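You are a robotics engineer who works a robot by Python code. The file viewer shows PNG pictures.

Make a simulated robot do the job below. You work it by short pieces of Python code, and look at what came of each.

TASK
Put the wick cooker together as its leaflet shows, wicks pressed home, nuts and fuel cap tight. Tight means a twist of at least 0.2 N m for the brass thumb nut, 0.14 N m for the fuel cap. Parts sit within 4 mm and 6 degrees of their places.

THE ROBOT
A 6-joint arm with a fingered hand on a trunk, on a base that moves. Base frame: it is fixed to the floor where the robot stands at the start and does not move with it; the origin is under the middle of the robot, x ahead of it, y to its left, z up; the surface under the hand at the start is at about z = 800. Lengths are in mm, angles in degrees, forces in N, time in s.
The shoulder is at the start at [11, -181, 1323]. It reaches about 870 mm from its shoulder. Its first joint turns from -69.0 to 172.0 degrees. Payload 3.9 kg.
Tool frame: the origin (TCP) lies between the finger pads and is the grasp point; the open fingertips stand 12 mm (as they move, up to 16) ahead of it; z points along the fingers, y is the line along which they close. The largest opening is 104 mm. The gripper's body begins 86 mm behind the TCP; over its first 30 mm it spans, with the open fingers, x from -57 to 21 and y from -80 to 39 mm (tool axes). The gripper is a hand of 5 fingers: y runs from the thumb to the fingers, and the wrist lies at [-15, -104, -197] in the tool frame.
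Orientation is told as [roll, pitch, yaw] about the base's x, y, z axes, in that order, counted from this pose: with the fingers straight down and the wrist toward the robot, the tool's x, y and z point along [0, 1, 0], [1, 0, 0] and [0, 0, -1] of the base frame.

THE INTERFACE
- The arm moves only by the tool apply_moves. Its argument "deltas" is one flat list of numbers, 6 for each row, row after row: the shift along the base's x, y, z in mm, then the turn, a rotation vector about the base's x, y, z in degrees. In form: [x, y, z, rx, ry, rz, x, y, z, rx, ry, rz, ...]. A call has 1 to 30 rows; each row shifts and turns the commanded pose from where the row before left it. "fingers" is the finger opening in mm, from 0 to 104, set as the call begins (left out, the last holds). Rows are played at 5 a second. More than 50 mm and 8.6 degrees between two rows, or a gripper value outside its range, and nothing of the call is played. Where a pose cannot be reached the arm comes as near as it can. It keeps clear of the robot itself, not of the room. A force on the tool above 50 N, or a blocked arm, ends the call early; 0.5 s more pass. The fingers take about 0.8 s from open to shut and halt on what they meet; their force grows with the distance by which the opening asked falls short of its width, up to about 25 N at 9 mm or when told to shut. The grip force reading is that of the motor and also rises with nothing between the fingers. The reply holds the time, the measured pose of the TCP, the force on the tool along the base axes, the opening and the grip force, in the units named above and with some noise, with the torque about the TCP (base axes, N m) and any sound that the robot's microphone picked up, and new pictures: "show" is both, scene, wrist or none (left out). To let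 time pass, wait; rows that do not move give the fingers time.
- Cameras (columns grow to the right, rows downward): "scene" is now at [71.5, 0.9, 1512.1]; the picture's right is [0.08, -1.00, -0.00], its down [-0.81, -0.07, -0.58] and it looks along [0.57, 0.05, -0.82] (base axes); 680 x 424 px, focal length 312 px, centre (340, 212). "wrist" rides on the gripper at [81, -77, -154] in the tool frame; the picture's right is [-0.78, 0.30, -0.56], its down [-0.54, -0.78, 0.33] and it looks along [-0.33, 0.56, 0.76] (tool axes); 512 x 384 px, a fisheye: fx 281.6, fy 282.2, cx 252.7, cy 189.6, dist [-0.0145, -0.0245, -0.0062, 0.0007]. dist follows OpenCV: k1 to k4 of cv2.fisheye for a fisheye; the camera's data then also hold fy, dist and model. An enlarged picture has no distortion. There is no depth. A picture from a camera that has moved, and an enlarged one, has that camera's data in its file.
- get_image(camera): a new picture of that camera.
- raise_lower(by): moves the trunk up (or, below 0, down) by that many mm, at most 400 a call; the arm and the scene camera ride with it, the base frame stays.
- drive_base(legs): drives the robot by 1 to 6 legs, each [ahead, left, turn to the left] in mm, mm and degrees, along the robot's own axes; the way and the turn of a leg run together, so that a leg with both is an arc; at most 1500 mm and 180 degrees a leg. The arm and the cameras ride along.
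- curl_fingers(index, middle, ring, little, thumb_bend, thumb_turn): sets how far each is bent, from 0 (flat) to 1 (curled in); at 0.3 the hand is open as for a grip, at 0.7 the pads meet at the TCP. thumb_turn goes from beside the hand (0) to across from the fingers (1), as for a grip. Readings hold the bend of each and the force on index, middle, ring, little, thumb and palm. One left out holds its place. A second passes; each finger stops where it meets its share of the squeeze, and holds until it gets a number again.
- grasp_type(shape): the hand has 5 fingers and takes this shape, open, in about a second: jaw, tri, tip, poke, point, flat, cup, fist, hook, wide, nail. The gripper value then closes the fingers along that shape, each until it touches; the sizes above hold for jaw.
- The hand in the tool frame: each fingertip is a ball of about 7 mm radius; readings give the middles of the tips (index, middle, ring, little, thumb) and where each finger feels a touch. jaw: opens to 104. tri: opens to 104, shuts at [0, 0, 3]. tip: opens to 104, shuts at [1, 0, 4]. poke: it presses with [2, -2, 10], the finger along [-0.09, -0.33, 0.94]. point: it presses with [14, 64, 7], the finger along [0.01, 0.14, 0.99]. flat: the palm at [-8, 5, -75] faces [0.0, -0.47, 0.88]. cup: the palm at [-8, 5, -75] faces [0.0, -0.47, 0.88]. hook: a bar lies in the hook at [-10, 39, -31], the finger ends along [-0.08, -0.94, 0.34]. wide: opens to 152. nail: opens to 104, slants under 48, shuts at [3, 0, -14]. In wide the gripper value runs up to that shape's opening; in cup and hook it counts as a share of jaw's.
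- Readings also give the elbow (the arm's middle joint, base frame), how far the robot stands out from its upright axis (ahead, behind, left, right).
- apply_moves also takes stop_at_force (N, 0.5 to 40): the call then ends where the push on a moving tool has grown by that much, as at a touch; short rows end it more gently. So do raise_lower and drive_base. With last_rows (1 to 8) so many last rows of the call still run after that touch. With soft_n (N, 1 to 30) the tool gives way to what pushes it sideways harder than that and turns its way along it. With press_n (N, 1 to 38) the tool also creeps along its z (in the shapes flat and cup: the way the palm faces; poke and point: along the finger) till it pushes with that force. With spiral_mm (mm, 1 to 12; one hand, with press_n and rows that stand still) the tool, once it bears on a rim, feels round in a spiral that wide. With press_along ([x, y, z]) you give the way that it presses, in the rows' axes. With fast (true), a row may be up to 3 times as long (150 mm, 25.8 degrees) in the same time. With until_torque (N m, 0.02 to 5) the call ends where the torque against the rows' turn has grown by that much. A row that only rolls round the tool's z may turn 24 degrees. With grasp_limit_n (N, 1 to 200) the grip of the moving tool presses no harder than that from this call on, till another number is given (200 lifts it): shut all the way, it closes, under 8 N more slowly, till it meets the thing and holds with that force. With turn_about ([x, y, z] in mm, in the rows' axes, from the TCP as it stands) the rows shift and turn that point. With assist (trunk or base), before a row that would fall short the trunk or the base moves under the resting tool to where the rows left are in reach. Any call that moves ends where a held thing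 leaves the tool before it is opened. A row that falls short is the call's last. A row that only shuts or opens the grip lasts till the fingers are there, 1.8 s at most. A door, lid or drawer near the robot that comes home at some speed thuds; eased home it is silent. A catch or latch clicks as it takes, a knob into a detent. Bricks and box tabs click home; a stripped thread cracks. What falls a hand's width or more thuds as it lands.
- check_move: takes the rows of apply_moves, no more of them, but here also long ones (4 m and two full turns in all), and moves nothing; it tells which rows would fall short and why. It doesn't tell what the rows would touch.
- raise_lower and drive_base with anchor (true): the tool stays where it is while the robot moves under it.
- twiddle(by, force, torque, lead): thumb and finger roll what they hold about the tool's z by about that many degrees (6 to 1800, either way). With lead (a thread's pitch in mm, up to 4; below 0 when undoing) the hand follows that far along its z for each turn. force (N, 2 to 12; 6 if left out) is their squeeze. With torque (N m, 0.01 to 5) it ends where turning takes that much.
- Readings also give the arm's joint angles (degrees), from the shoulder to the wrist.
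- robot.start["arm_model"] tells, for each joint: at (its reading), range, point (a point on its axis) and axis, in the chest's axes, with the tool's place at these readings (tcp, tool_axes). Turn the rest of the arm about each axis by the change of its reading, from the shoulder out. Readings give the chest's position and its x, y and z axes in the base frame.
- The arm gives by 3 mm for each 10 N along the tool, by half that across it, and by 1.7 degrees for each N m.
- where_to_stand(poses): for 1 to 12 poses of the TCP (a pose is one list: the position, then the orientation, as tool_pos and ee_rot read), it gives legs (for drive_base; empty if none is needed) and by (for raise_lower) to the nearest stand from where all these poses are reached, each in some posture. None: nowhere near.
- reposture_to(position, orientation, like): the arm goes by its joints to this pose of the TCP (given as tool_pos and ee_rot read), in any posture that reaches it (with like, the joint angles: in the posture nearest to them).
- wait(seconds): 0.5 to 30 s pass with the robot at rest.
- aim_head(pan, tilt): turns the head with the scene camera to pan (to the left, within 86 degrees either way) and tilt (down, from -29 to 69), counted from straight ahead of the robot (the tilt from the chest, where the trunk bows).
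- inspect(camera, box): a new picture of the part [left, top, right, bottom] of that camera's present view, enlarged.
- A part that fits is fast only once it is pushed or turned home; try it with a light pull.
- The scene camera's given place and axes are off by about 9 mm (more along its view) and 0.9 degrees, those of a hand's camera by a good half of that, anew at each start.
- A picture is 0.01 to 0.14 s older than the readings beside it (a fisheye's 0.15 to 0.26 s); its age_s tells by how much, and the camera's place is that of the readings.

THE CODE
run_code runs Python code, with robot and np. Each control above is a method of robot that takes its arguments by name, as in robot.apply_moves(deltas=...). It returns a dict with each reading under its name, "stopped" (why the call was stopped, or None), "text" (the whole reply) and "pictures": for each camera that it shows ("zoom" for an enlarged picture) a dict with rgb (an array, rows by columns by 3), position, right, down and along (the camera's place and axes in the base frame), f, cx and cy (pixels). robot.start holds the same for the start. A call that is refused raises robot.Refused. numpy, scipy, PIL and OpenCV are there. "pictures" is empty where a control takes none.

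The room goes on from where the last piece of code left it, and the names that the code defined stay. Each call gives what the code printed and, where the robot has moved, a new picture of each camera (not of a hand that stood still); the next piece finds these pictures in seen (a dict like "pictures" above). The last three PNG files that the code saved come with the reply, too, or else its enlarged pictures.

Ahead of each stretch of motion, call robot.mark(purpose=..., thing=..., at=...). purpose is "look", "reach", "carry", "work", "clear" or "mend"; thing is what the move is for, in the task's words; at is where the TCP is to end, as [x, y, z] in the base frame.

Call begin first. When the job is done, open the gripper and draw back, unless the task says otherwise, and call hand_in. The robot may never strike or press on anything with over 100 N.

Request:
begin()

```text
The code runs in /workdir/runs/start0.
clock: 0.0
tool_pos: [441.2, -403.4, 1065.3]
ee_rot: [0.1, 0.0, 0.0]
wrist_force: [0.5, 0.2, -0.1]
moment: [0.01, -0.03, 0.03]
finger_gap: 103.9
gripper_force: 0.0
shape: jaw
bend: [0.3, 0.3, 0.3, 0.3, 0.3, 0.97]
finger forces: [0.0, 0.0, 0.0, 0.0, 0.1, 0.0]
fingertips: [[5.7, 57.9, 2.9], [-11.5, 59.1, 4.5], [-27.5, 59.3, -0.2], [-42.3, 56.1, -18.5], [-0.9, -58.1, 2.7]]
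joint angles: [-1.5, 69.2, 0.0, 122.5, 52.0, -67.8, 32.8]
elbow: [34.8, -490.4, 1205.1]
trunk travel left (down, up): [-425.0, 32.0]
robot x, y, heading: [1.6, -0.8, -0.1]
stands out: [518.0, 284.0, 284.0, 573.0]
chest position: [-28.7, -5.5, 1322.3]
chest axes: [[1.0, 0.0, -0.0037], [0.0, 1.0, 0.0038], [0.0037, -0.0038, 1.0]]
head pan, tilt: [4.8, 54.6]
at 0 s; pictures: scene, wrist
```

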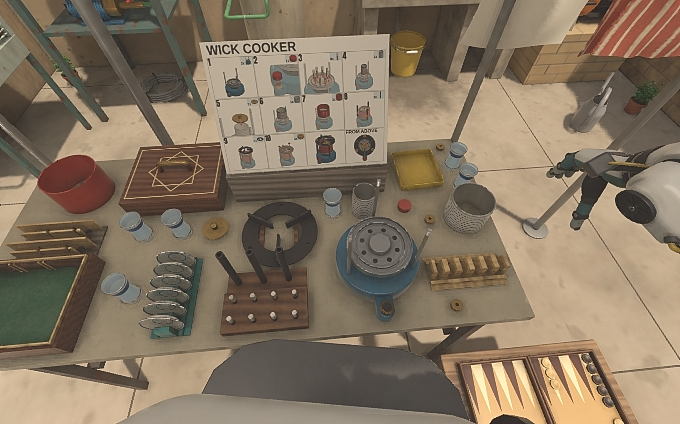

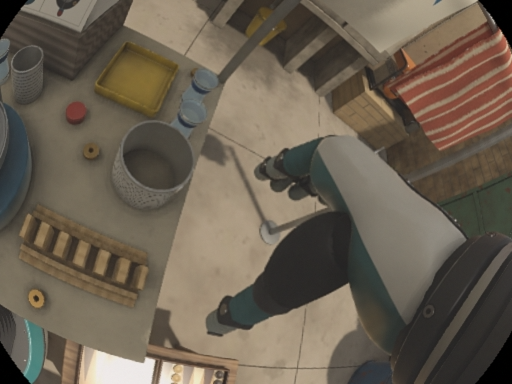

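```python
from PIL import Image
import cv2
print(robot.start.keys())
for k,v in robot.start.items():
    if k not in('pictures','text'): print(k,v)
def sv(p,n): Image.fromarray(p['rgb']).save(n)
r=robot.inspect(camera='scene',box=[195,30,400,180]); sv(r['pictures']['zoom'],'a.png')
print({k:v for k,v in r['pictures']['zoom'].items() if k!='rgb'}, r['pictures']['zoom']['rgb'].shape)
r=robot.inspect(camera='scene',box=[200,50,305,135]); sv(r['pictures']['zoom'],'b.png')
r=robot.inspect(camera='scene',box=[295,45,400,130]); sv(r['pictures']['zoom'],'c.png')
```

```text
dict_keys(['stopped', 'text', 'clock', 'tool_pos', 'ee_rot', 'wrist_force', 'moment', 'finger_gap', 'gripper_force', 'shape', 'bend', 'finger forces', 'fingertips', 'joint angles', 'elbow', 'trunk travel left (down, up)', 'robot x, y, heading', 'stands out', 'chest position', 'chest axes', 'head pan, tilt', 'pictures', 'arm_model'])
stopped None
clock 0.0
tool_pos [441.2, -403.4, 1065.3]
ee_rot [0.1, 0.0, 0.0]
wrist_force [0.5, 0.2, -0.1]
moment [0.01, -0.03, 0.03]
finger_gap 103.9
gripper_force 0.0
shape jaw
bend [0.3, 0.3, 0.3, 0.3, 0.3, 0.97]
finger forces [0.0, 0.0, 0.0, 0.0, 0.1, 0.0]
fingertips [[5.7, 57.9, 2.9], [-11.5, 59.1, 4.5], [-27.5, 59.3, -0.2], [-42.3, 56.1, -18.5], [-0.9, -58.1, 2.7]]
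joint angles [-1.5, 69.2, 0.0, 122.5, 52.0, -67.8, 32.8]
elbow [34.8, -490.4, 1205.1]
trunk travel left (down, up) [-425.0, 32.0]
robot x, y, heading [1.6, -0.8, -0.1]
stands out [518.0, 284.0, 284.0, 573.0]
chest position [-28.7, -5.5, 1322.3]
chest axes [[1.0, 0.0, -0.0037], [0.0, 1.0, 0.0038], [0.0037, -0.0038, 1.0]]
head pan, tilt [4.8, 54.6]
arm_model {'at': [-1.52, 69.21, 0.0, 122.46, 51.96, -67.76, 32.75], 'range': [[-66.0, 170.0], [-23.0, 147.0], [0.0, 0.0], [2.0, 144.0], [-164.0, 164.0], [-115.0, 115.0], [-172.0, 172.0]], 'point': [[39.8, -106.5, 1.5], [39.8, -176.2, 1.7], [38.9, -269.2, -33.1], [66.5, -486.1, -115.3], [164.6, -460.9, -108.4], [366.1, -409.2, -53.6], [399.4, -409.4, -97.5]], 'axis': [[0.0, -1.0, 0.0038], [-0.9997, 0.0001, 0.0263], [0.0, 0.0, 0.0], [0.0246, -0.3514, 0.9359], [0.8485, 0.5024, 0.1663], [0.4315, -0.8387, 0.3322], [0.6047, -0.0044, -0.7965]], 'slides': [False, False, False, False, False, False, False], 'tcp': [471.3, -395.3, -250.6], 'tool_axes': [[-0.0007, 1.0, -0.006], [1.0, 0.0007, 0.0036], [0.0036, -0.006, -1.0]]}
{'position': array([7.1500e+01, 9.0000e-01, 1.5121e+03]), 'right': array([ 0.0834, -0.9965, -0.0041]), 'down': array([-0.8144, -0.0657, -0.5766]), 'along': array([ 0.5743,  0.0514, -0.817 ]), 'f': 881.1, 'cx': 460.1, 'cy': 514.5, 'age_s': 0.103} (424, 680, 3)
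at 0 s; pictures: a.png, b.png, c.png
```

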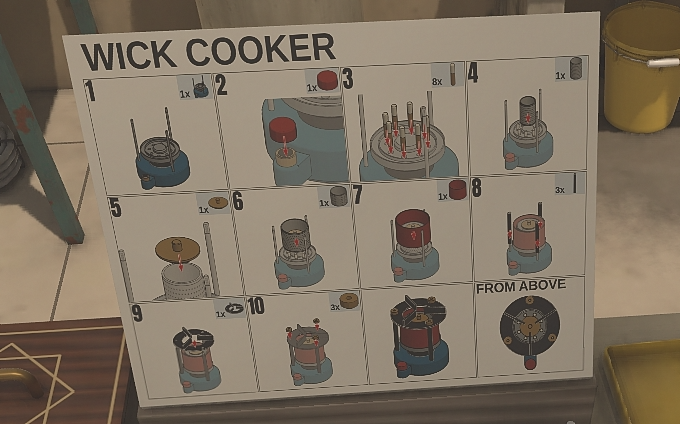

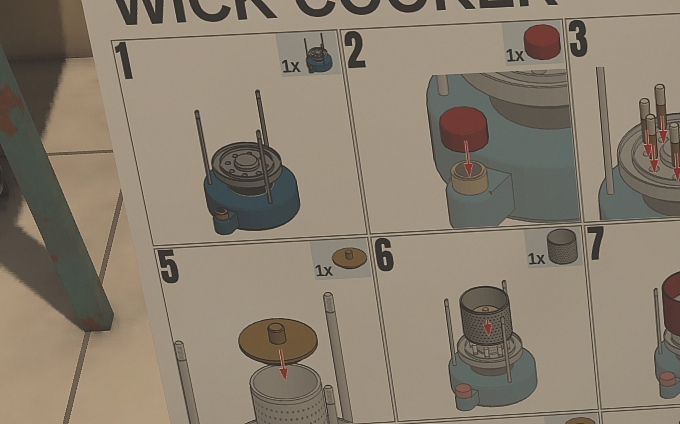

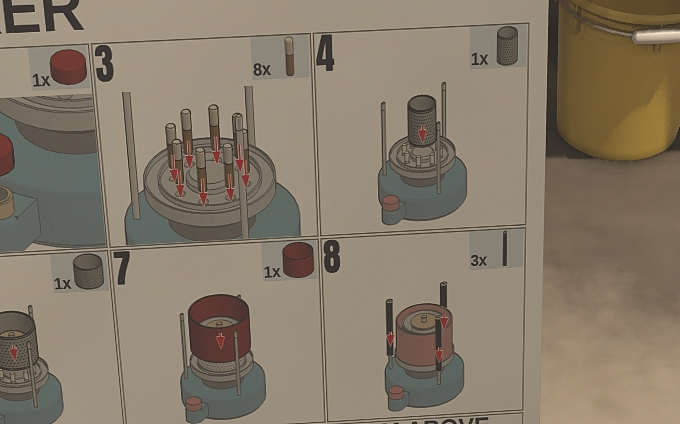

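```python
def zoom(box,n,cam='scene'):
    r=robot.inspect(camera=cam,box=box); p=r['pictures']['zoom']; sv(p,n); return p
zoom([215,125,310,180],'a.png');zoom([300,120,395,175],'b.png');zoom([320,175,480,325],'c.png')
```

```text
at 0 s; pictures: a.png, b.png, c.png
```

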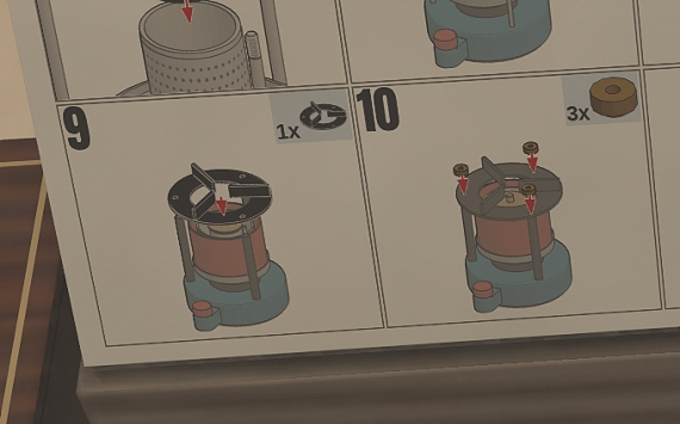

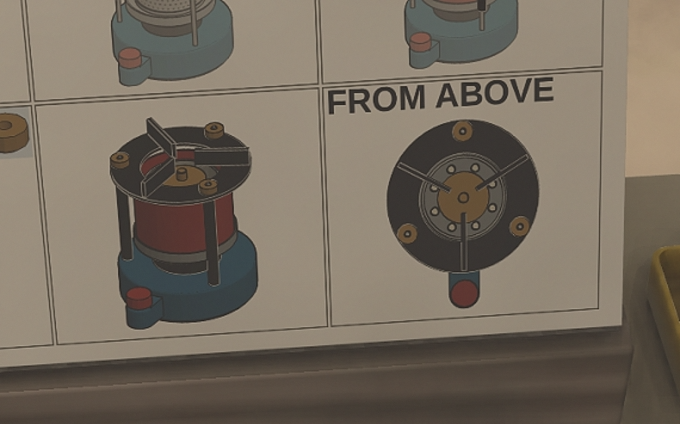

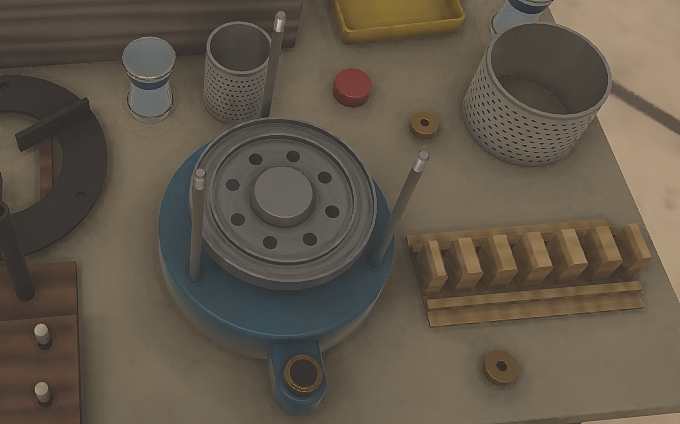

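```python
zoom([190,195,340,340],'a.png');zoom([380,135,520,245],'b.png');zoom([20,135,240,270],'c.png')
```

```text
at 0 s; pictures: a.png, b.png, c.png
```

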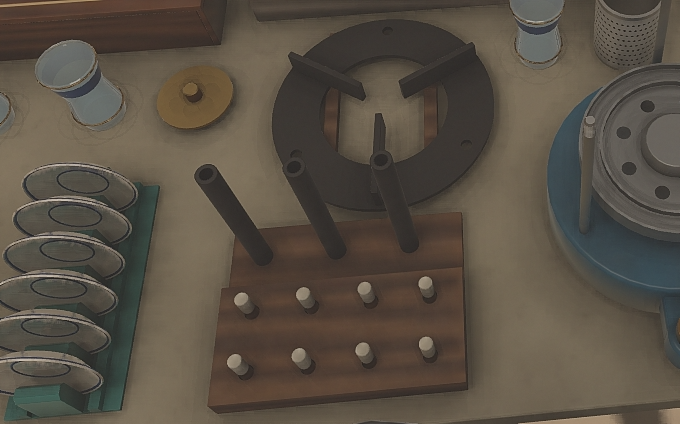

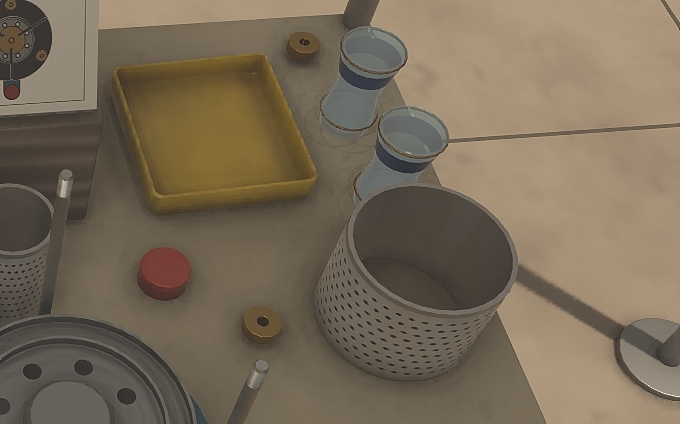

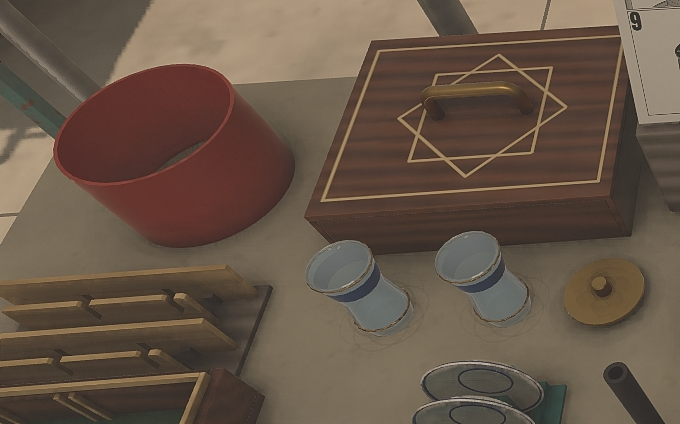

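```python
from scipy.spatial.transform import Rotation as Rot
np.set_printoptions(precision=1,suppress=True,linewidth=160)
def ray(p,u,v):
    if p.get('dist') is not None and 'model' in p:
        K=np.array([[p['f'],0,p['cx']],[0,p['fy'],p['cy']],[0,0,1.]])
        x,y=cv2.fisheye.undistortPoints(np.array([[[u,v]]],float),K,np.array(p['dist'],float))[0,0]
    else:
        x=(u-p['cx'])/p['f'];y=(v-p['cy'])/p['f']
    d=np.array(p['right'])*x+np.array(p['down'])*y+np.array(p['along'])
    return np.array(p['position'],float),d/np.linalg.norm(d)
def onz(p,u,v,z):
    o,d=ray(p,u,v); return o+d*(z-o[2])/d[2]
S0=robot.start['pictures']['scene'];W0=robot.start['pictures']['wrist']
print({k:v for k,v in W0.items() if k!='rgb'})
for n,(u,v,z) in dict(cap=(404,205,815),nut1=(457,304,808),nut2=(428,219,808),nut3=(440,146,808),neck=(386,309,850),burner=(379,242,890),inner=(365,213,800),outer=(465,218,800),spreader=(215,228,805),red=(86,192,800),plate=(279,233,815),w1=(229,320,850),w4=(294,312,850),w5=(232,297,850),t1=(241,283,820),tabFR=(535,317,800),tabBR=(460,139,800),tabFL=(0,370,800)).items():
    print(n,onz(S0,u,v,z))
def tri(obs):
    A=np.zeros((3,3));b=np.zeros(3)
    for p,u,v in obs:
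        o,d=ray(p,u,v);M=np.eye(3)-np.outer(d,d);A+=M;b+=M@o
    X=np.linalg.solve(A,b)
    res=[np.linalg.norm(np.cross(X-ray(*ob)[0],ray(*ob)[1])) for ob in obs]
    return X,np.array(res)
print(tri([(S0,404,205),(W0,76,111)]),tri([(S0,457,304),(W0,37,297)]),tri([(S0,428,218.5),(W0,91,150)]))
zoom([345,205,435,280],'a.png');zoom([355,280,420,330],'b.png');zoom([0,20,256,212],'c.png','wrist')
```

```text
{'position': array([ 364.4, -321.2, 1221.5]), 'right': array([ 0.3, -0.8,  0.6]), 'down': array([-0.8, -0.5, -0.3]), 'along': array([ 0.6, -0.3, -0.8]), 'f': 281.6, 'cx': 252.7, 'cy': 189.6, 'fy': 282.2, 'dist': array([-0., -0., -0.,  0.]), 'model': 'fisheye', 'age_s': 0.222}
cap [ 599.6 -130.5  815. ]
nut1 [ 331.6 -242.7  808. ]
nut2 [ 562.5 -195.1  808. ]
nut3 [ 853.7 -256.4  808. ]
neck [292.7 -76.2 850. ]
burner [432.3 -55.8 890. ]
inner [574.3 -24.1 800. ]
outer [ 579.6 -299.   800. ]
spreader [489.1 375.5 805. ]
red [583.7 796.4 800. ]
plate [481.7 198.2 815. ]
w1 [242.6 251.  850. ]
w4 [270.3 118.2 850. ]
w5 [291.6 258.7 850. ]
t1 [336.3 258.8 820. ]
tabFR [ 318.8 -416.4  800. ]
tabBR [ 901.9 -329.2  800. ]
tabFL [116.9 713.2 800. ]
(array([ 614.9, -137.9,  782.7]), array([7.6, 7.6])) (array([ 323.8, -253. ,  804.4]), array([12.9, 12.9])) (array([ 576. , -206.9,  775.1]), array([9.9, 9.9]))
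at 0 s; pictures: a.png, b.png, c.png
```

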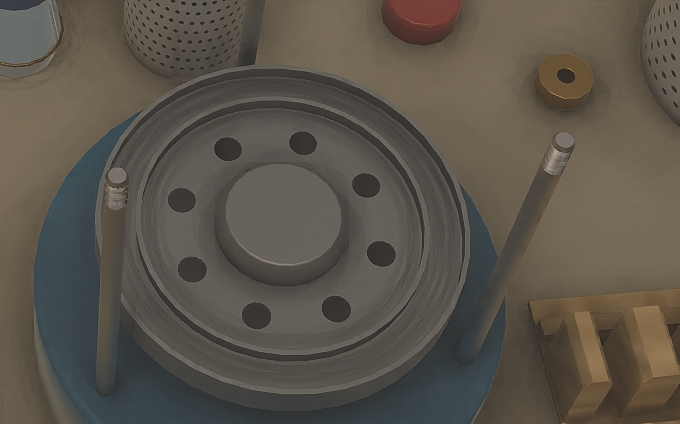

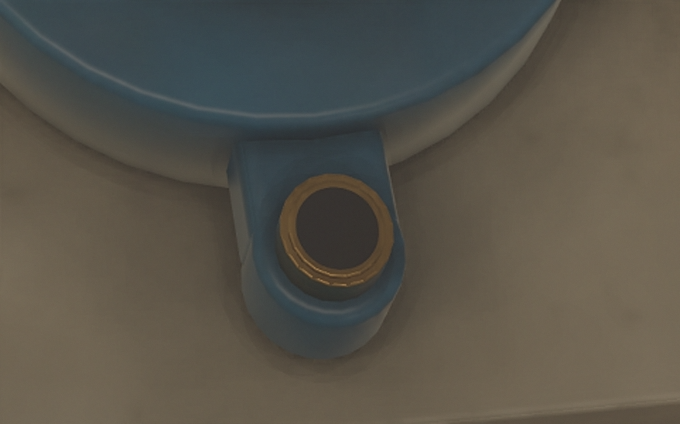

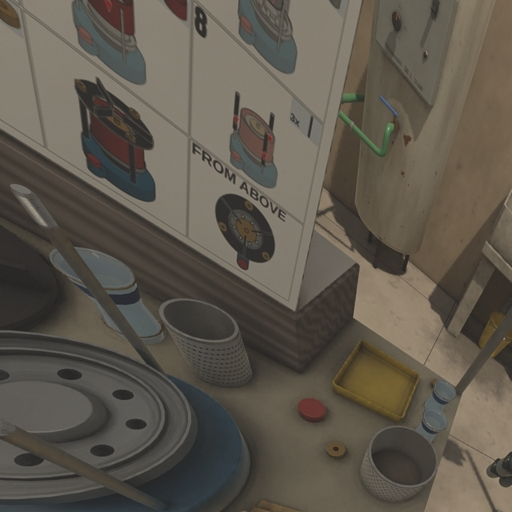

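```python
np.set_printoptions(precision=4,suppress=True,linewidth=160)
p=zoom([40,80,125,170],'a.png','wrist');print({k:v for k,v in p.items() if k!='rgb'},p['rgb'].shape)
print({k:v for k,v in W0.items() if k!='rgb'})
p=zoom([200,110,360,350],'b.png','wrist');print({k:v for k,v in p.items() if k!='rgb'},p['rgb'].shape)
p=zoom([535,135,645,240],'c.png');print({k:v for k,v in p.items() if k!='rgb'},p['rgb'].shape)
r=robot.get_image(camera='wrist');print(r.keys());print(r['text'])
for pose in ([605,-133,812,0,0,0],[293,-76,865,0,0,0],[243,251,860,0,0,0],[432,-56,920,0,0,0],[584,796,860,0,0,0],[853,-256,808,0,0,0],[489,375,820,0,0,0]):
    print(pose,robot.where_to_stand(poses=[pose])['text'])
```

```text
{'position': array([ 364.4, -321.2, 1221.5]), 'right': array([ 0.2963, -0.7759,  0.5571]), 'down': array([-0.7767, -0.5351, -0.3322]), 'along': array([ 0.5558, -0.3342, -0.7612]), 'f': 895.8, 'cx': 951.3, 'cy': 534.1, 'age_s': 0.222} (512, 512, 3)
{'position': array([ 364.4, -321.2, 1221.5]), 'right': array([ 0.2963, -0.7759,  0.5571]), 'down': array([-0.7767, -0.5351, -0.3322]), 'along': array([ 0.5558, -0.3342, -0.7612]), 'f': 281.6, 'cx': 252.7, 'cy': 189.6, 'fy': 282.2, 'dist': array([-0.0145, -0.0245, -0.0062,  0.0007]), 'model': 'fisheye', 'age_s': 0.222}
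{'position': array([ 364.4, -321.2, 1221.5]), 'right': array([ 0.2963, -0.7759,  0.5571]), 'down': array([-0.7767, -0.5351, -0.3322]), 'along': array([ 0.5558, -0.3342, -0.7612]), 'f': 513.5, 'cx': 192.4, 'cy': 157.3, 'age_s': 0.222} (512, 512, 3)
{'position': array([  71.5,    0.9, 1512.1]), 'right': array([ 0.0834, -0.9965, -0.0041]), 'down': array([-0.8144, -0.0657, -0.5766]), 'along': array([ 0.5743,  0.0514, -0.817 ]), 'f': 1258.7, 'cx': -669.5, 'cy': 310.9, 'age_s': 0.103} (424, 680, 3)
dict_keys(['stopped', 'text', 'taken', 'pictures'])
taken
[605, -133, 812, 0, 0, 0] legs: []
by: -100.0
[293, -76, 865, 0, 0, 0] legs: [[0.0, 150.0, 0.0]]
by: -100.0
[243, 251, 860, 0, 0, 0] legs: [[-150.0, 225.0, 0.0], [0.0, 0.0, 30.0]]
by: 0.0
[432, -56, 920, 0, 0, 0] legs: [[-75.0, 150.0, 0.0]]
by: 0.0
[584, 796, 860, 0, 0, 0] legs: [[0.0, 525.0, 0.0], [0.0, 0.0, 30.0]]
by: -300.0
[853, -256, 808, 0, 0, 0] legs: [[75.0, -75.0, 0.0], [0.0, 0.0, 30.0]]
by: -300.0
[489, 375, 820, 0, 0, 0] legs: [[-75.0, 300.0, 0.0], [0.0, 0.0, 15.0]]
by: -100.0
at 0 s; pictures: scene, wrist, a.png, b.png, c.png
```

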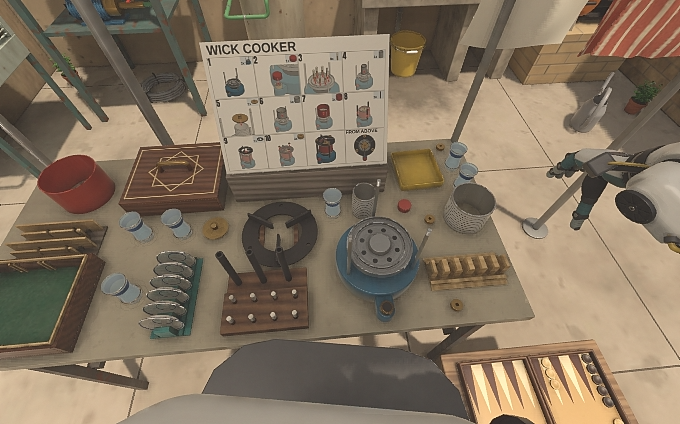

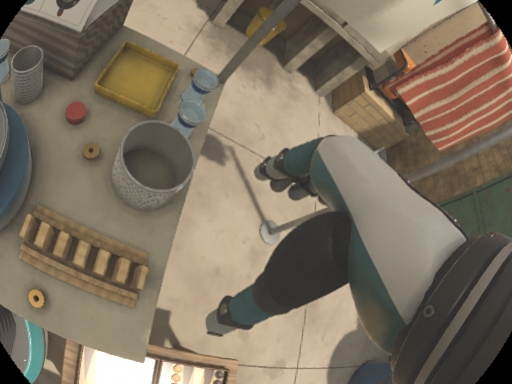

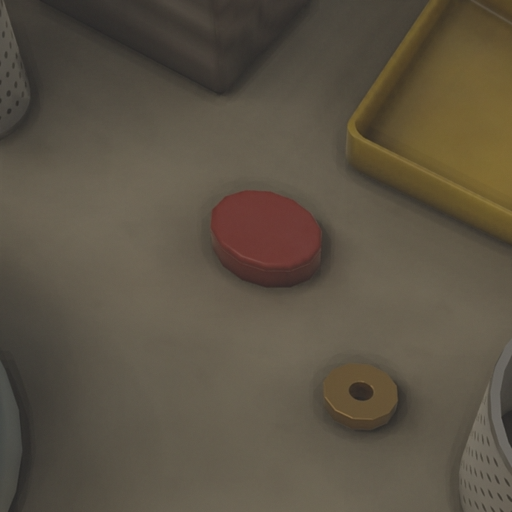

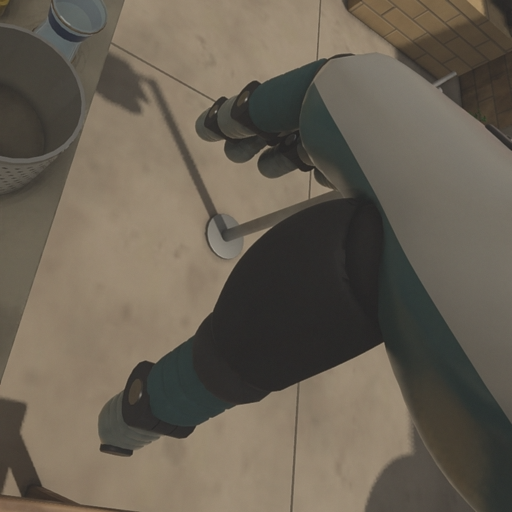

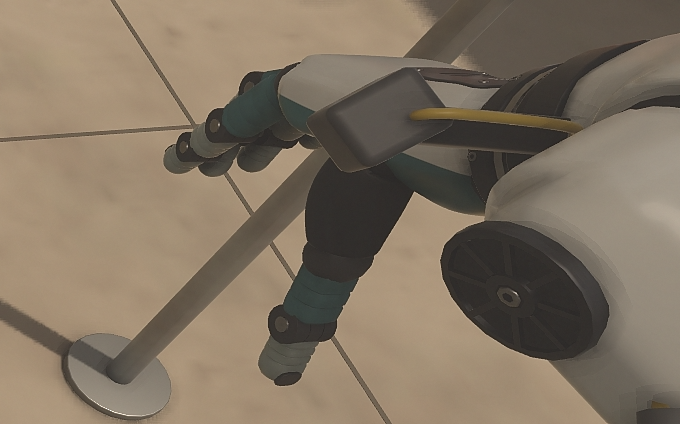

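```python
np.set_printoptions(precision=1,suppress=True,linewidth=160)
from scipy.optimize import least_squares
R0=np.array([[0,1,0],[1,0,0],[0,0,-1.]]).T
def Rof(e): return Rot.from_euler('xyz',e,degrees=True).as_matrix()@R0
def eof(R): return Rot.from_matrix(R@R0.T).as_euler('xyz',degrees=True)
AM=robot.start['arm_model']
def fk(q):
    R=np.eye(3);t=np.zeros(3);pts=[]
    for i in range(7):
        pts.append(R@np.array(AM['point'][i])+t)
        if i==2: continue
        a=np.array(AM['axis'][i]);a=a/np.linalg.norm(a);p=np.array(AM['point'][i])
        Ri=Rot.from_rotvec(a*np.radians(q[i]-AM['at'][i])).as_matrix()
        t=R@(p-Ri@p)+t;R=R@Ri
    return R@np.array(AM['tcp'])+t,R@np.array(AM['tool_axes']).T,np.array(pts)
idx=[0,1,3,4,5,6];RNG=np.array(AM['range'])
def ik(pos,R,chest,CR,q0):
    pl=CR.T@(np.array(pos)-chest);Rl=CR.T@R
    def f(x):
        q=np.zeros(7);q[idx]=x;p,Rr,_=fk(q)
        return np.r_[p-pl,200*Rot.from_matrix(Rr@Rl.T).as_rotvec()]
    x0=np.clip(np.array(q0)[idx],RNG[idx,0]+.01,RNG[idx,1]-.01)
    s=least_squares(f,x0,bounds=(RNG[idx,0],RNG[idx,1]),max_nfev=40)
    q=np.zeros(7);q[idx]=s.x
    return q,np.linalg.norm(s.fun)
st=dict(robot.start)
def chk(pos,e):
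    d=np.array(pos)-np.array(st['tool_pos']);rv=Rot.from_matrix(Rof(e)@Rof(st['ee_rot']).T).as_rotvec(degrees=True)
    return robot.check_move(deltas=[float(x) for x in np.r_[d,rv]])
ch=np.array(st['chest position']);CR=np.array(st['chest axes']).T
for n,pos in dict(cap=[605,-133,812],neck=[293,-76,865],burner=[432,-56,920],w1=[243,251,860],w4=[270,118,860]).items():
    for yaw in (0,30,60,90):
        q,e=ik(pos,Rof([0,0,yaw]),ch,CR,st['joint angles'])
        print(n,yaw,q,round(e,1),chk(pos,[0,0,yaw])['text'].replace('\n',' | ')[:260])
```

```text
cap 0 [ 29.3 -10.5   0.   56.8 -13.7 -49.5   7.5] 0.0 every row is in reach | fingertips at the last pose, as now bent (base frame): [[664.0, -126.0, 811.0], [665.0, -143.0, 810.0], [665.0, -160.0, 814.0], [663.0, -175.0, 833.0], [547.0, -132.0, 812.0]]
cap 30 [ 33.6  -4.5   0.   55.7  15.5 -56.9 -33.4] 0.0 every row is in reach | fingertips at the last pose, as now bent (base frame): [[653.0, -97.0, 811.0], [663.0, -112.0, 810.0], [671.0, -126.0, 814.0], [677.0, -140.0, 833.0], [555.0, -161.0, 812.0]]
cap 60 [ 48.5  -0.1   0.   32.   35.2 -64.4 -71. ] 0.0 every row is in reach | fingertips at the last pose, as now bent (base frame): [[630.0, -78.0, 811.0], [645.0, -86.0, 810.0], [660.0, -94.0, 814.0], [672.0, -104.0, 833.0], [577.0, -183.0, 812.0]]
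cap 90 [  57.2    0.     0.    17.4   37.5  -71.7 -100.4] 29.5 would fall short: row 1 (row 1: the arm is stretched; short by 45.0 mm and 10.0 degrees; the last pose is in reach with the trunk moved by -200.0 mm; with assist the robot looks for a place from which the rows are in reach) | fingertips at the last pose, as no
neck 0 [-23.5 -23.    0.  128.1   0.1 -70.  -18. ] 57.1 would fall short: row 1 (row 1: the arm would meet the robot's body; short by 199.0 mm and 0.0 degrees; no clear posture reaches the last pose from here; it does with the base -71.0 mm ahead and 71.0 to the left and the trunk moved by -150.0; it does with the 
neck 30 [-20.7 -23.    0.  129.3   7.9 -80.3 -43.9] 22.0 would fall short: row 1 (row 1: the arm would meet the robot's body; short by 154.0 mm and 11.0 degrees; another posture of the arm reaches the last pose; with assist the robot looks for a place from which the rows are in reach) | fingertips at the last pose, 
neck 60 [-13.9 -20.3   0.  127.   14.4 -96.7 -64.2] 0.0 would fall short: row 1 (row 1: the arm would meet the robot's body; short by 104.0 mm and 15.0 degrees; another posture of the arm reaches the last pose; with assist the robot looks for a place from which the rows are in reach) | fingertips at the last pose, 
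neck 90 [  -5.1  -14.2    0.   120.4   25.1 -113.7  -80.7] 0.0 would fall short: row 1 (row 1: the arm would meet the robot's body; short by 70.0 mm and 15.0 degrees; another posture of the arm reaches the last pose; with assist the robot looks for a place from which the rows are in reach) | fingertips at the last pose, a
burner 0 [  5.7 -23.    0.  110.6 -10.  -81.9  -8.3] 51.9 would fall short: row 1 (row 1: the arm would meet the robot's body; short by 156.0 mm and 0.0 degrees; no clear posture reaches the last pose from here; it does with the base 0.0 mm ahead and 100.0 to the left and the trunk moved by -150.0; it does with the t
burner 30 [  6.6 -23.    0.  112.4  -0.  -88.2 -34.3] 16.4 would fall short: row 1 (row 1: the arm would meet the robot's body; short by 113.0 mm and 10.0 degrees; another posture of the arm reaches the last pose; with assist the robot looks for a place from which the rows are in reach) | fingertips at the last pose, 
burner 60 [  12.1  -18.     0.   108.9   13.9 -100.9  -54.2] 0.0 would fall short: row 1 (row 1: the arm would meet the robot's body; short by 62.0 mm and 10.0 degrees; another posture of the arm reaches the last pose; with assist the robot looks for a place from which the rows are in reach) | fingertips at the last pose, a
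burner 90 [  20.3  -12.7    0.    99.3   27.6 -114.3  -73.1] 0.0 would fall short: row 1 (row 1: the arm would meet the robot's body; short by 24.0 mm and 6.0 degrees; another posture of the arm reaches the last pose; with assist the robot looks for a place from which the rows are in reach) | fingertips at the last pose, as
w1 0 [ -24.9  -23.     0.    64.9  137.9  -38.5 -152.1] 231.7 would fall short: row 1 (row 1: the arm would meet the robot's body; short by 516.0 mm and 0.0 degrees; no clear posture reaches the last pose from here; it does with the base 0.0 mm ahead and 600.0 to the left; with assist the robot looks for a place from whi
w1 30 [-20.  -23.    0.   94.   60.4 -61.9 -75. ] 215.8 would fall short: row 1 (row 1: the arm would meet the robot's body; short by 500.0 mm and 21.0 degrees; no clear posture reaches the last pose from here; it does with the base 0.0 mm ahead and 450.0 to the left; with assist the robot looks for a place from wh
w1 60 [ -8.2 -23.    0.   89.2  51.8 -80.2 -77.4] 191.5 would fall short: row 1 (row 1: the arm would meet the robot's body; short by 482.0 mm and 41.0 degrees; no clear posture reaches the last pose from here; it does with the base 0.0 mm ahead and 300.0 to the left; with assist the robot looks for a place from wh
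w1 90 [  4.5 -23.    0.   77.   49.3 -93.6 -88.3] 176.5 would fall short: row 1 (row 1: the arm would meet the robot's body; short by 459.0 mm and 58.0 degrees; no clear posture reaches the last pose from here; it does with the base 0.0 mm ahead and 300.0 to the left; with assist the robot looks for a place from wh
w4 0 [-25.3 -23.    0.  115.9  30.7 -62.7 -31.2] 174.9 would fall short: row 1 (row 1: the arm would meet the robot's body; short by 388.0 mm and 0.0 degrees; no clear posture reaches the last pose from here; it does with the base 0.0 mm ahead and 450.0 to the left; with assist the robot looks for a place from whi
w4 30 [-20.5 -23.    0.  114.9  34.  -74.6 -50.8] 139.5 would fall short: row 1 (row 1: the arm would meet the robot's body; short by 368.0 mm and 19.0 degrees; no clear posture reaches the last pose from here; it does with the base 0.0 mm ahead and 200.0 to the left; with assist the robot looks for a place from wh
w4 60 [-12.5 -23.    0.  110.9  34.7 -89.8 -66.5] 112.3 would fall short: row 1 (row 1: the arm would meet the robot's body; short by 341.0 mm and 35.0 degrees; no clear posture reaches the last pose from here; it does with the base 0.0 mm ahead and 200.0 to the left; with assist the robot looks for a place from wh
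w4 90 [  -2.9  -23.     0.   102.8   35.  -104.9  -82.1] 97.0 would fall short: row 1 (row 1: the arm would meet the robot's body; short by 311.0 mm and 48.0 degrees; no clear posture reaches the last pose from here; it does with the base 0.0 mm ahead and 200.0 to the left; with assist the robot looks for a place from wh
at 0 s; pictures: scene, wrist
```

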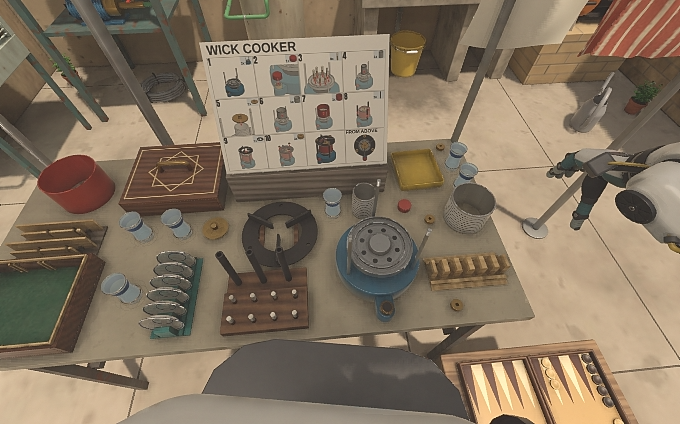

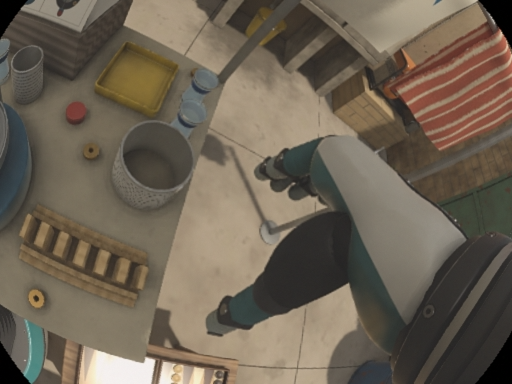

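```python
import time
t0=time.time()
data=[]
for z in (900,1050):
  for yaw in (0,40,80):
    print('z',z,'yaw',yaw)
    for x in (750,650,550,450,350,250):
        row=''
        for y in (200,100,0,-100,-200,-300,-400,-500,-600):
            q,e=ik([x,y,z],Rof([0,0,yaw]),ch,CR,st['joint angles'])
            if e>2: row+='     .   ';continue
            tx=chk([x,y,z],[0,0,yaw])['text']
            ok=tx.startswith('every')
            data.append((x,y,z,yaw,ok,q))
            row+='%s%4d,%3d '%('+' if ok else 'x',q[1],q[3])
        print(x,row)
print(time.time()-t0)
```

```text
z 900 yaw 0
750      .        .        .        .        .        .        .        .        .   
650      .        .   x -22, 42 + -14, 55 +  -3, 59 +   7, 56 +  17, 41      .        .   
550      .        .        .   x -19, 85 +  -4, 90 +  11, 88 +  24, 81 +  34, 64      .   
450      .        .        .        .   x  -6,111 +  16,111 +  37,104 +  50, 91 +  53, 68 
350      .        .        .        .   x  -9,128 +  26,128 x  64,119      .   x  97, 84 
250      .        .        .        .   x -14,142 x  43,138      .        .        .   
z 900 yaw 40
750      .        .        .        .        .        .        .        .        .   
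650      .        .   + -16, 41 +  -6, 49 +   4, 47 +  13, 27      .        .        .   
550      .        .   x -22, 79 +  -8, 85 +   6, 86 +  19, 79 +  29, 64      .        .   
450      .        .        .   x -13,108 +   9,110 +  29,105 +  44, 93 +  49, 72      .   
350      .        .        .   x -19,126 +  14,128 +  48,123 x  77,111 x  78, 91 x  65, 62 
250      .        .        .        .   x  22,142      .        .        .        .   
z 900 yaw 80
750      .        .        .        .        .        .        .        .        .   
650      .        .        .        .        .        .        .        .        .   
550      .        .   + -14, 64 +  -3, 68 +   8, 64 +  18, 50      .        .        .   
450      .        .   x -21, 93 +  -4, 98 +  13, 96 +  28, 88 +  36, 71 +  37, 20      .   
350      .        .        .   x  -6,119 +  21,119 +  44,110 x  56, 96 x  56, 72      .   
250      .        .        .   x -10,135 x  36,135 x  98,126      .   x  95, 85 x  68, 57 
z 1050 yaw 0
750      .        .        .        .   +  -2, 10      .        .        .        .   
650      .        .        .   + -16, 71 +  -3, 74 +   9, 72 +  20, 62 +  27, 34      .   
550      .        .        .        .   +  -5,102 +  14,102 +  31, 95 +  41, 80 +  44, 52 
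450      .        .        .        .   +  -8,124 +  24,126 +  59,119 x  85,105 x  73, 84 
350      .        .        .        .   x -14,143      .        .        .        .   
250      .        .        .        .        .        .        .        .        .   
z 1050 yaw 40
750      .        .        .        .        .        .        .        .        .   
650      .        .   + -18, 61 +  -7, 67 +   4, 66 +  15, 57 +  23, 18      .        .   
550      .        .        .   + -10, 98 +   7, 99 +  24, 93 +  35, 80 +  40, 54      .   
450      .        .        .   x -17,120 +  13,124 +  43,119 +  61,106 +  64, 87 x  56, 53 
350      .        .        .        .        .        .        .        .        .   
250      .        .        .        .        .        .        .        .        .   
z 1050 yaw 80
750      .        .        .        .        .        .        .        .        .   
650      .        .   + -11, 16 +  -2, 30      .        .        .        .        .   
550      .        .   + -17, 79 +  -3, 83 +  10, 81 +  22, 70 +  29, 45      .        .   
450      .        .        .        .        .   +  37,102      .        .        .   
350      .        .        .        .   +  37,133 x  71,123 x 107,103 x 115, 78      .   
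250      .        .        .        .        .        .        .        .        .   
49.84941816329956
at 0 s; pictures: scene, wrist
```

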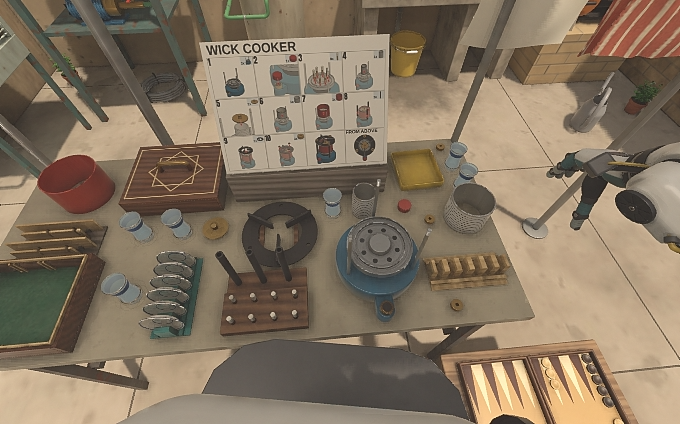

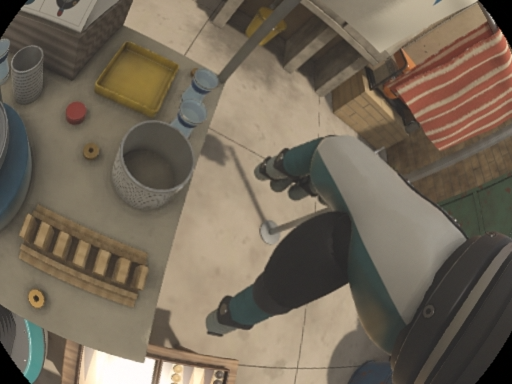

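```python
from PIL import ImageDraw
CAL={'scene':np.zeros(6),'wrist':np.zeros(6)}   # rotvec (rad), shift (mm) in camera axes
def campose(p,cal=None):
    cal=CAL if cal is None else cal
    R=np.array([p['right'],p['down'],p['along']],float).T
    U,_,V=np.linalg.svd(R);R=U@V
    c=cal[p['cam']]
    return np.array(p['position'],float)+R@c[3:],R@Rot.from_rotvec(c[:3]).as_matrix()
def Kf(p): return np.array([[p['f'],0,p['cx']],[0,p['fy'],p['cy']],[0,0,1.]])
def norm(p,u,v):
    if p.get('model')=='fisheye':
        return cv2.fisheye.undistortPoints(np.array([[[u,v]]],float),Kf(p),np.array(p['dist'],float))[0,0]
    return np.array([(u-p['cx'])/p['f'],(v-p['cy'])/p['f']])
def ray(p,u,v):
    o,R=campose(p);d=R@np.r_[norm(p,u,v),1];return o,d/np.linalg.norm(d)
def proj(p,X):
    o,R=campose(p);Y=(np.atleast_2d(np.array(X,float))-o)@R
    if p.get('model')=='fisheye':
        r=np.hypot(Y[:,0],Y[:,1]);th=np.arctan2(r,Y[:,2]);k=p['dist']
        td=th*(1+k[0]*th**2+k[1]*th**4+k[2]*th**6+k[3]*th**8)
        uv=np.c_[p['cx']+p['f']*td*Y[:,0]/r,p['cy']+p['fy']*td*Y[:,1]/r]
    else: uv=np.c_[p['cx']+p['f']*Y[:,0]/Y[:,2],p['cy']+p['f']*Y[:,1]/Y[:,2]]
    return uv[0] if np.ndim(X)==1 else uv
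def full(cam):
    p=robot.get_image(camera=cam)['pictures'][cam];p['cam']=cam;return p
def zoom(box,n=None,cam='scene'):
    p=robot.inspect(camera=cam,box=[float(b) for b in box])['pictures']['zoom'];p['cam']=cam
    if n: sv(p,n)
    return p
def zat(cam,X,half,n=None):
    p=full(cam);u,v=proj(p,X);H,W=p['rgb'].shape[:2]
    hw=half*(680/424 if cam=='scene' else 1)
    return zoom([max(0,round(u-hw)),max(0,round(v-half)),min(W,round(u+hw)),min(H,round(v+half))],n,cam)
S0['cam']='scene';W0['cam']='wrist'
Z={}
Z['s0a']=zoom([335,175,445,280],'a.png')
Z['w0a']=zoom([0,20,256,212],None,'wrist')
Z['w0b']=zoom([0,190,160,370],'b.png','wrist')
Z['w0c']=zoom([90,20,240,150],'c.png','wrist')
```

```text
at 0 s; pictures: a.png, b.png, c.png
```

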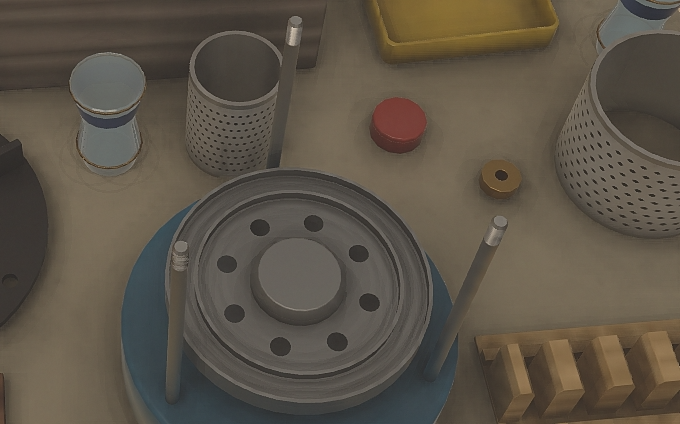

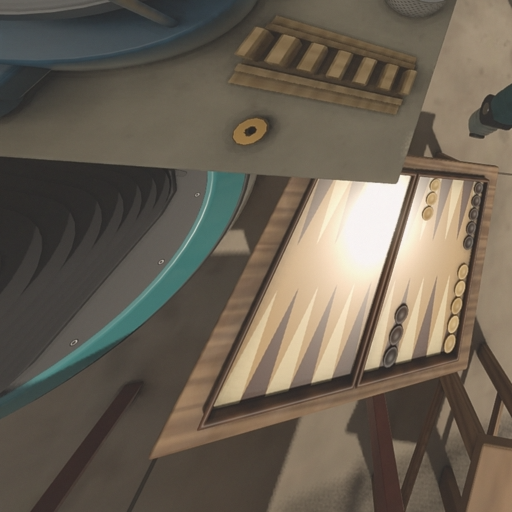

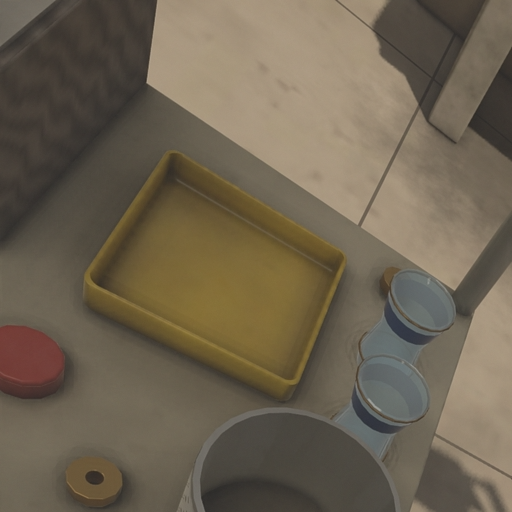

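```python
Z['s0b']=zoom([415,245,545,375],'a.png')
Z['s0c']=zoom([380,135,520,245],'b.png')
Z['w0d']=zoom([0,100,60,230],'c.png','wrist')
```

```text
at 0 s; pictures: a.png, b.png, c.png
```

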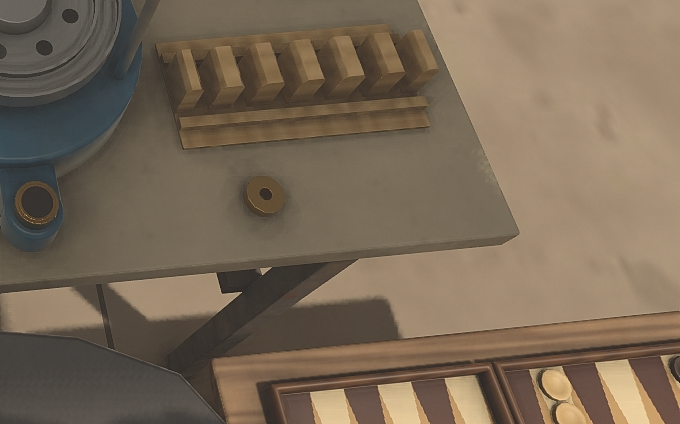

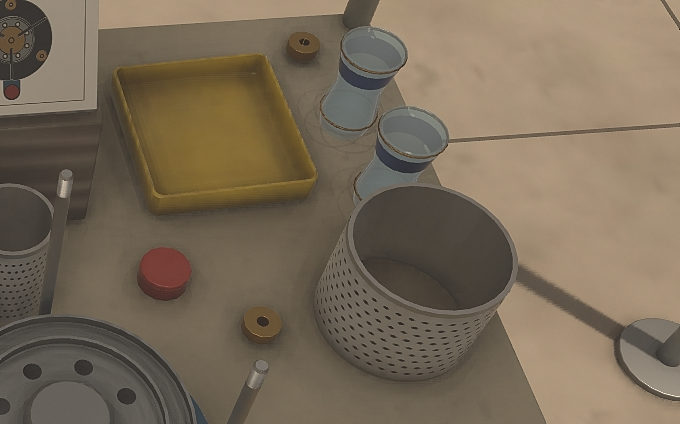

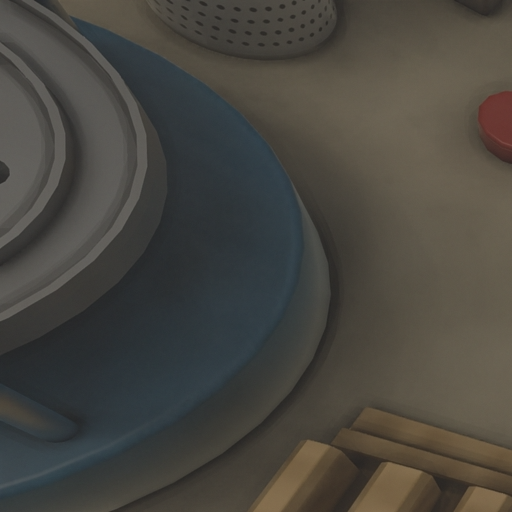

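```python
OBS=[]  # (name,pic,u,v,sigma_px)
def add(p,d,s=1.5):
    for n,(u,v) in d.items(): OBS.append((n,{k:w for k,w in p.items() if k!='rgb'},u,v,s))
add(Z['s0a'],dict(cap=(399,119),nut2=(501,175),rodB=(295,21),rodR=(500,221),rodL=(181,246),rodLb=(173,399),rodRb=(433,376),
 h0=(260,228),h1=(314,223),h2=(358,253),h3=(369,302),h4=(337,341),h5=(280,346),h6=(234,313),h7=(226,264)))
add(Z['w0a'],dict(rodB=(19,190),rodR=(3,428),h1=(69,374),h2=(122,395),h3=(133,425),h4=(101,450),h5=(28,460),leafBR=(298,307)),2)
import copy
pz=dict(W0);pz.pop('model');pz.update(f=895.8,cx=951.3,cy=534.1);add(pz,dict(cap=(266,229),nut2=(361,391)))
add(Z['w0c'],dict(nut2=(94,477),trBL=(172,153),trBR=(345,256),trFR=(293,386),trFL=(86,276)),2.5)
add(Z['s0c'],dict(trBL=(114,69),trBR=(267,55),trFR=(316,180),trFL=(151,198),leafBR=(98,110),nut3=(304,42)),2.5)
add(Z['w0b'],dict(nut1=(251,131),tabFR=(401,180)));add(Z['s0b'],dict(nut1=(265,194),tabFR=(519,233)))
ps=dict(S0);ps.update(f=1258.7,cx=-669.5,cy=310.9);pw=dict(pz);pw.update(f=513.5,cx=192.4,cy=157.3)
add(ps,dict(th0=(281,364),ix0=(180,157),pole=(118,376)),4);add(pw,dict(th0=(118,430),ix0=(209,126),pole=(226,236)),3)
Rt=Rof(st['ee_rot']);ft=np.array(st['fingertips'])
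FIX={'th0':(np.array(st['tool_pos'])+Rt@ft[4],1.5),'ix0':(np.array(st['tool_pos'])+Rt@ft[0],1.5)}
PTS={}
def cons(P):
    r=[]
    hs=[P['h%d'%i] for i in range(8)];c=np.mean(hs,0);rr=[np.linalg.norm((h-c)[:2]) for h in hs]
    r+=[(h[2]-c[2])/.1 for h in hs]+[(x-np.mean(rr))/.2 for x in rr]
    r+=[(P['nut1'][2]-P['nut2'][2])/.3,(P['nut3'][2]-P['nut2'][2])/.3,(P['tabFR'][2]-800)/5,(P['nut1'][2]-P['tabFR'][2]-10)/3,(P['pole'][2]-15)/15]
    r+=[(P['rodB'][2]-P['rodR'][2])/.2,(P['rodL'][2]-P['rodR'][2])/.2,(P['rodLb'][2]-P['rodRb'][2])/1]
    r+=list((P['rodL']-P['rodLb'])[:2]/1.)+list((P['rodR']-P['rodRb'])[:2]/1.)
    r+=list(((P['rodL']+P['rodR']+P['rodB'])/3-c)[:2]/.3)
    r+=[(P[a][2]-P['trBL'][2])/1 for a in('trBR','trFR','trFL')]
    return r
def bundle(show=True):
    names=sorted({o[0] for o in OBS})
    for n in names:
        if n not in PTS:
            ob=[(o[1],o[2],o[3]) for o in OBS if o[0]==n]
            PTS[n]=tri(ob)[0] if len({tuple(o[0]['position']) for o in ob})>1 else onz(*ob[0],900)
    def un(x): return {'scene':x[:6]*[.01,.01,.01,1,1,1],'wrist':x[6:12]*[.01,.01,.01,1,1,1]},{n:x[12+3*i:15+3*i] for i,n in enumerate(names)}
    def f(x,parts=False):
        cal,P=un(x);r=[]
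        cache={}
        for n,p,u,v,s in OBS:
            key=id(p)
            o,R=campose(p,cal);Y=(P[n]-o)@R
            r+=list((Y[:2]/Y[2]-norm(p,u,v))*p['f']/s)
        if parts: return np.array(r).reshape(-1,2)
        r+=list(x[:6]/[.9,.9,.9,5,5,8])+list(x[6:12]/[.55,.55,.55,3,3,4.5])
        for n,(X,s) in FIX.items(): r+=list((P[n]-X)/s)
        return np.array(r+cons(P))
    x0=np.r_[CAL['scene']/[.01,.01,.01,1,1,1],CAL['wrist']/[.01,.01,.01,1,1,1],np.concatenate([PTS[n] for n in names])]
    s=least_squares(f,x0,loss='soft_l1',f_scale=2,max_nfev=30)
    cal,P=un(s.x);CAL.update(cal);PTS.update(P)
    sd=np.sqrt(np.diag(np.linalg.pinv(s.jac.T@s.jac)))
    if show:
        print('cost',s.cost,'cal',s.x[:12].round(2),'sd',sd[:12].round(2))
        for i,n in enumerate(names): print(n,P[n],sd[12+3*i:15+3*i])
        for o,e in zip(OBS,f(s.x,True)):
            if np.abs(e).max()>2: print('  res',o[0],o[1]['cam'],e*o[4])
bundle()
```

```text
cost 864.1904771908726 cal [-1.5  0.7 -1.2 -3.3 -6.9 -0.7 -0.2 -0.2  2.  -7.2 -6.8 10. ] sd [0.7 0.6 0.8 4.8 4.9 6.7 0.5 0.5 1.  4.4 3.6 4.7]
cap [ 612.5 -139.8  791.2] [6.5 5.1 8.2]
h0 [458.3 -37.4 885.2] [5.1 5.  6.8]
h1 [464.6 -55.5 885.2] [5.  7.8 6.8]
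h2 [445.4 -93.7 885.2] [4.9 4.7 6.8]
h3 [419.4 -99.3 885.2] [5.  4.7 6.8]
h4 [392.7 -83.6 885.2] [4.6 4.8 6.8]
h5 [384.6 -59.2 885.2] [4.5 7.2 6.8]
h6 [401.6 -26.4 885.2] [4.7 4.9 6.8]
h7 [431.2 -19.7 885.2] [5.  5.  6.8]
ix0 [ 552.1 -410.4 1006.2] [11.3  8.3 13. ]
leafBR [674.7 -76.5 895.1] [8.7 5.6 8.8]
nut1 [ 325.6 -248.6  822. ] [4.  5.9 7. ]
nut2 [ 553.5 -217.3  822.4] [5.4 5.  7.1]
nut3 [ 759.5 -235.9  824.9] [117.   15.2   7.5]
pole [1057.2 -998.    62.1] [26.5 26.6 36.9]
rodB [505.3 -40.3 998.5] [5.8 5.6 5.6]
rodL [376.8   5.9 993.5] [ 7.1  4.9 10.1]
rodLb [347.9   5.2 888.4] [13.7  5.  30.1]
rodR [ 391.7 -143.5  998.6] [4.  4.4 5.6]
rodRb [ 374.3 -135.8  888.2] [14.6  7.9 30.1]
tabFR [ 320.4 -427.5  798.4] [3.9 6.  4.7]
th0 [ 387.5 -388.3 1062.1] [3.  5.2 1.5]
trBL [ 825.8 -101.6  785.6] [11.4  6.1 10. ]
trBR [ 855.2 -233.5  785.4] [11.7  5.8 10.1]
trFL [ 686.5 -129.   786. ] [ 8.7  5.7 10. ]
trFR [ 714.4 -262.4  785.3] [ 9.1  5.5 10.1]
  res nut2 scene [26.8  0.1]
  res rodB scene [-8.6 21.5]
  res rodR scene [-1.9 22.6]
  res rodL scene [1.  4.3]
  res rodLb scene [-0.8 -3.6]
  res rodRb scene [ 3.  -3.1]
  res h1 scene [-23.9  -2. ]
  res h3 scene [-2.9 -6.3]
  res h4 scene [ 1.3 -4.7]
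  res h5 scene [13.8 -0.1]
  res rodB wrist [ 1.2 23. ]
  res h1 wrist [35.9 10.2]
  res h2 wrist [12.6 26.8]
  res h3 wrist [-23.3  18.8]
  res h4 wrist [-57.1   5.2]
  res h5 wrist [-45.3 -15.4]
  res leafBR wrist [-3.5  4.6]
  res nut3 scene [-13.5  61.2]
  res nut1 wrist [-7.7 -1.2]
  res nut1 scene [ 6.7 -2. ]
  res th0 scene [29.3 21.6]
  res ix0 scene [-2.8 22.1]
at 0 s; pictures: none, as the robot has not moved
```

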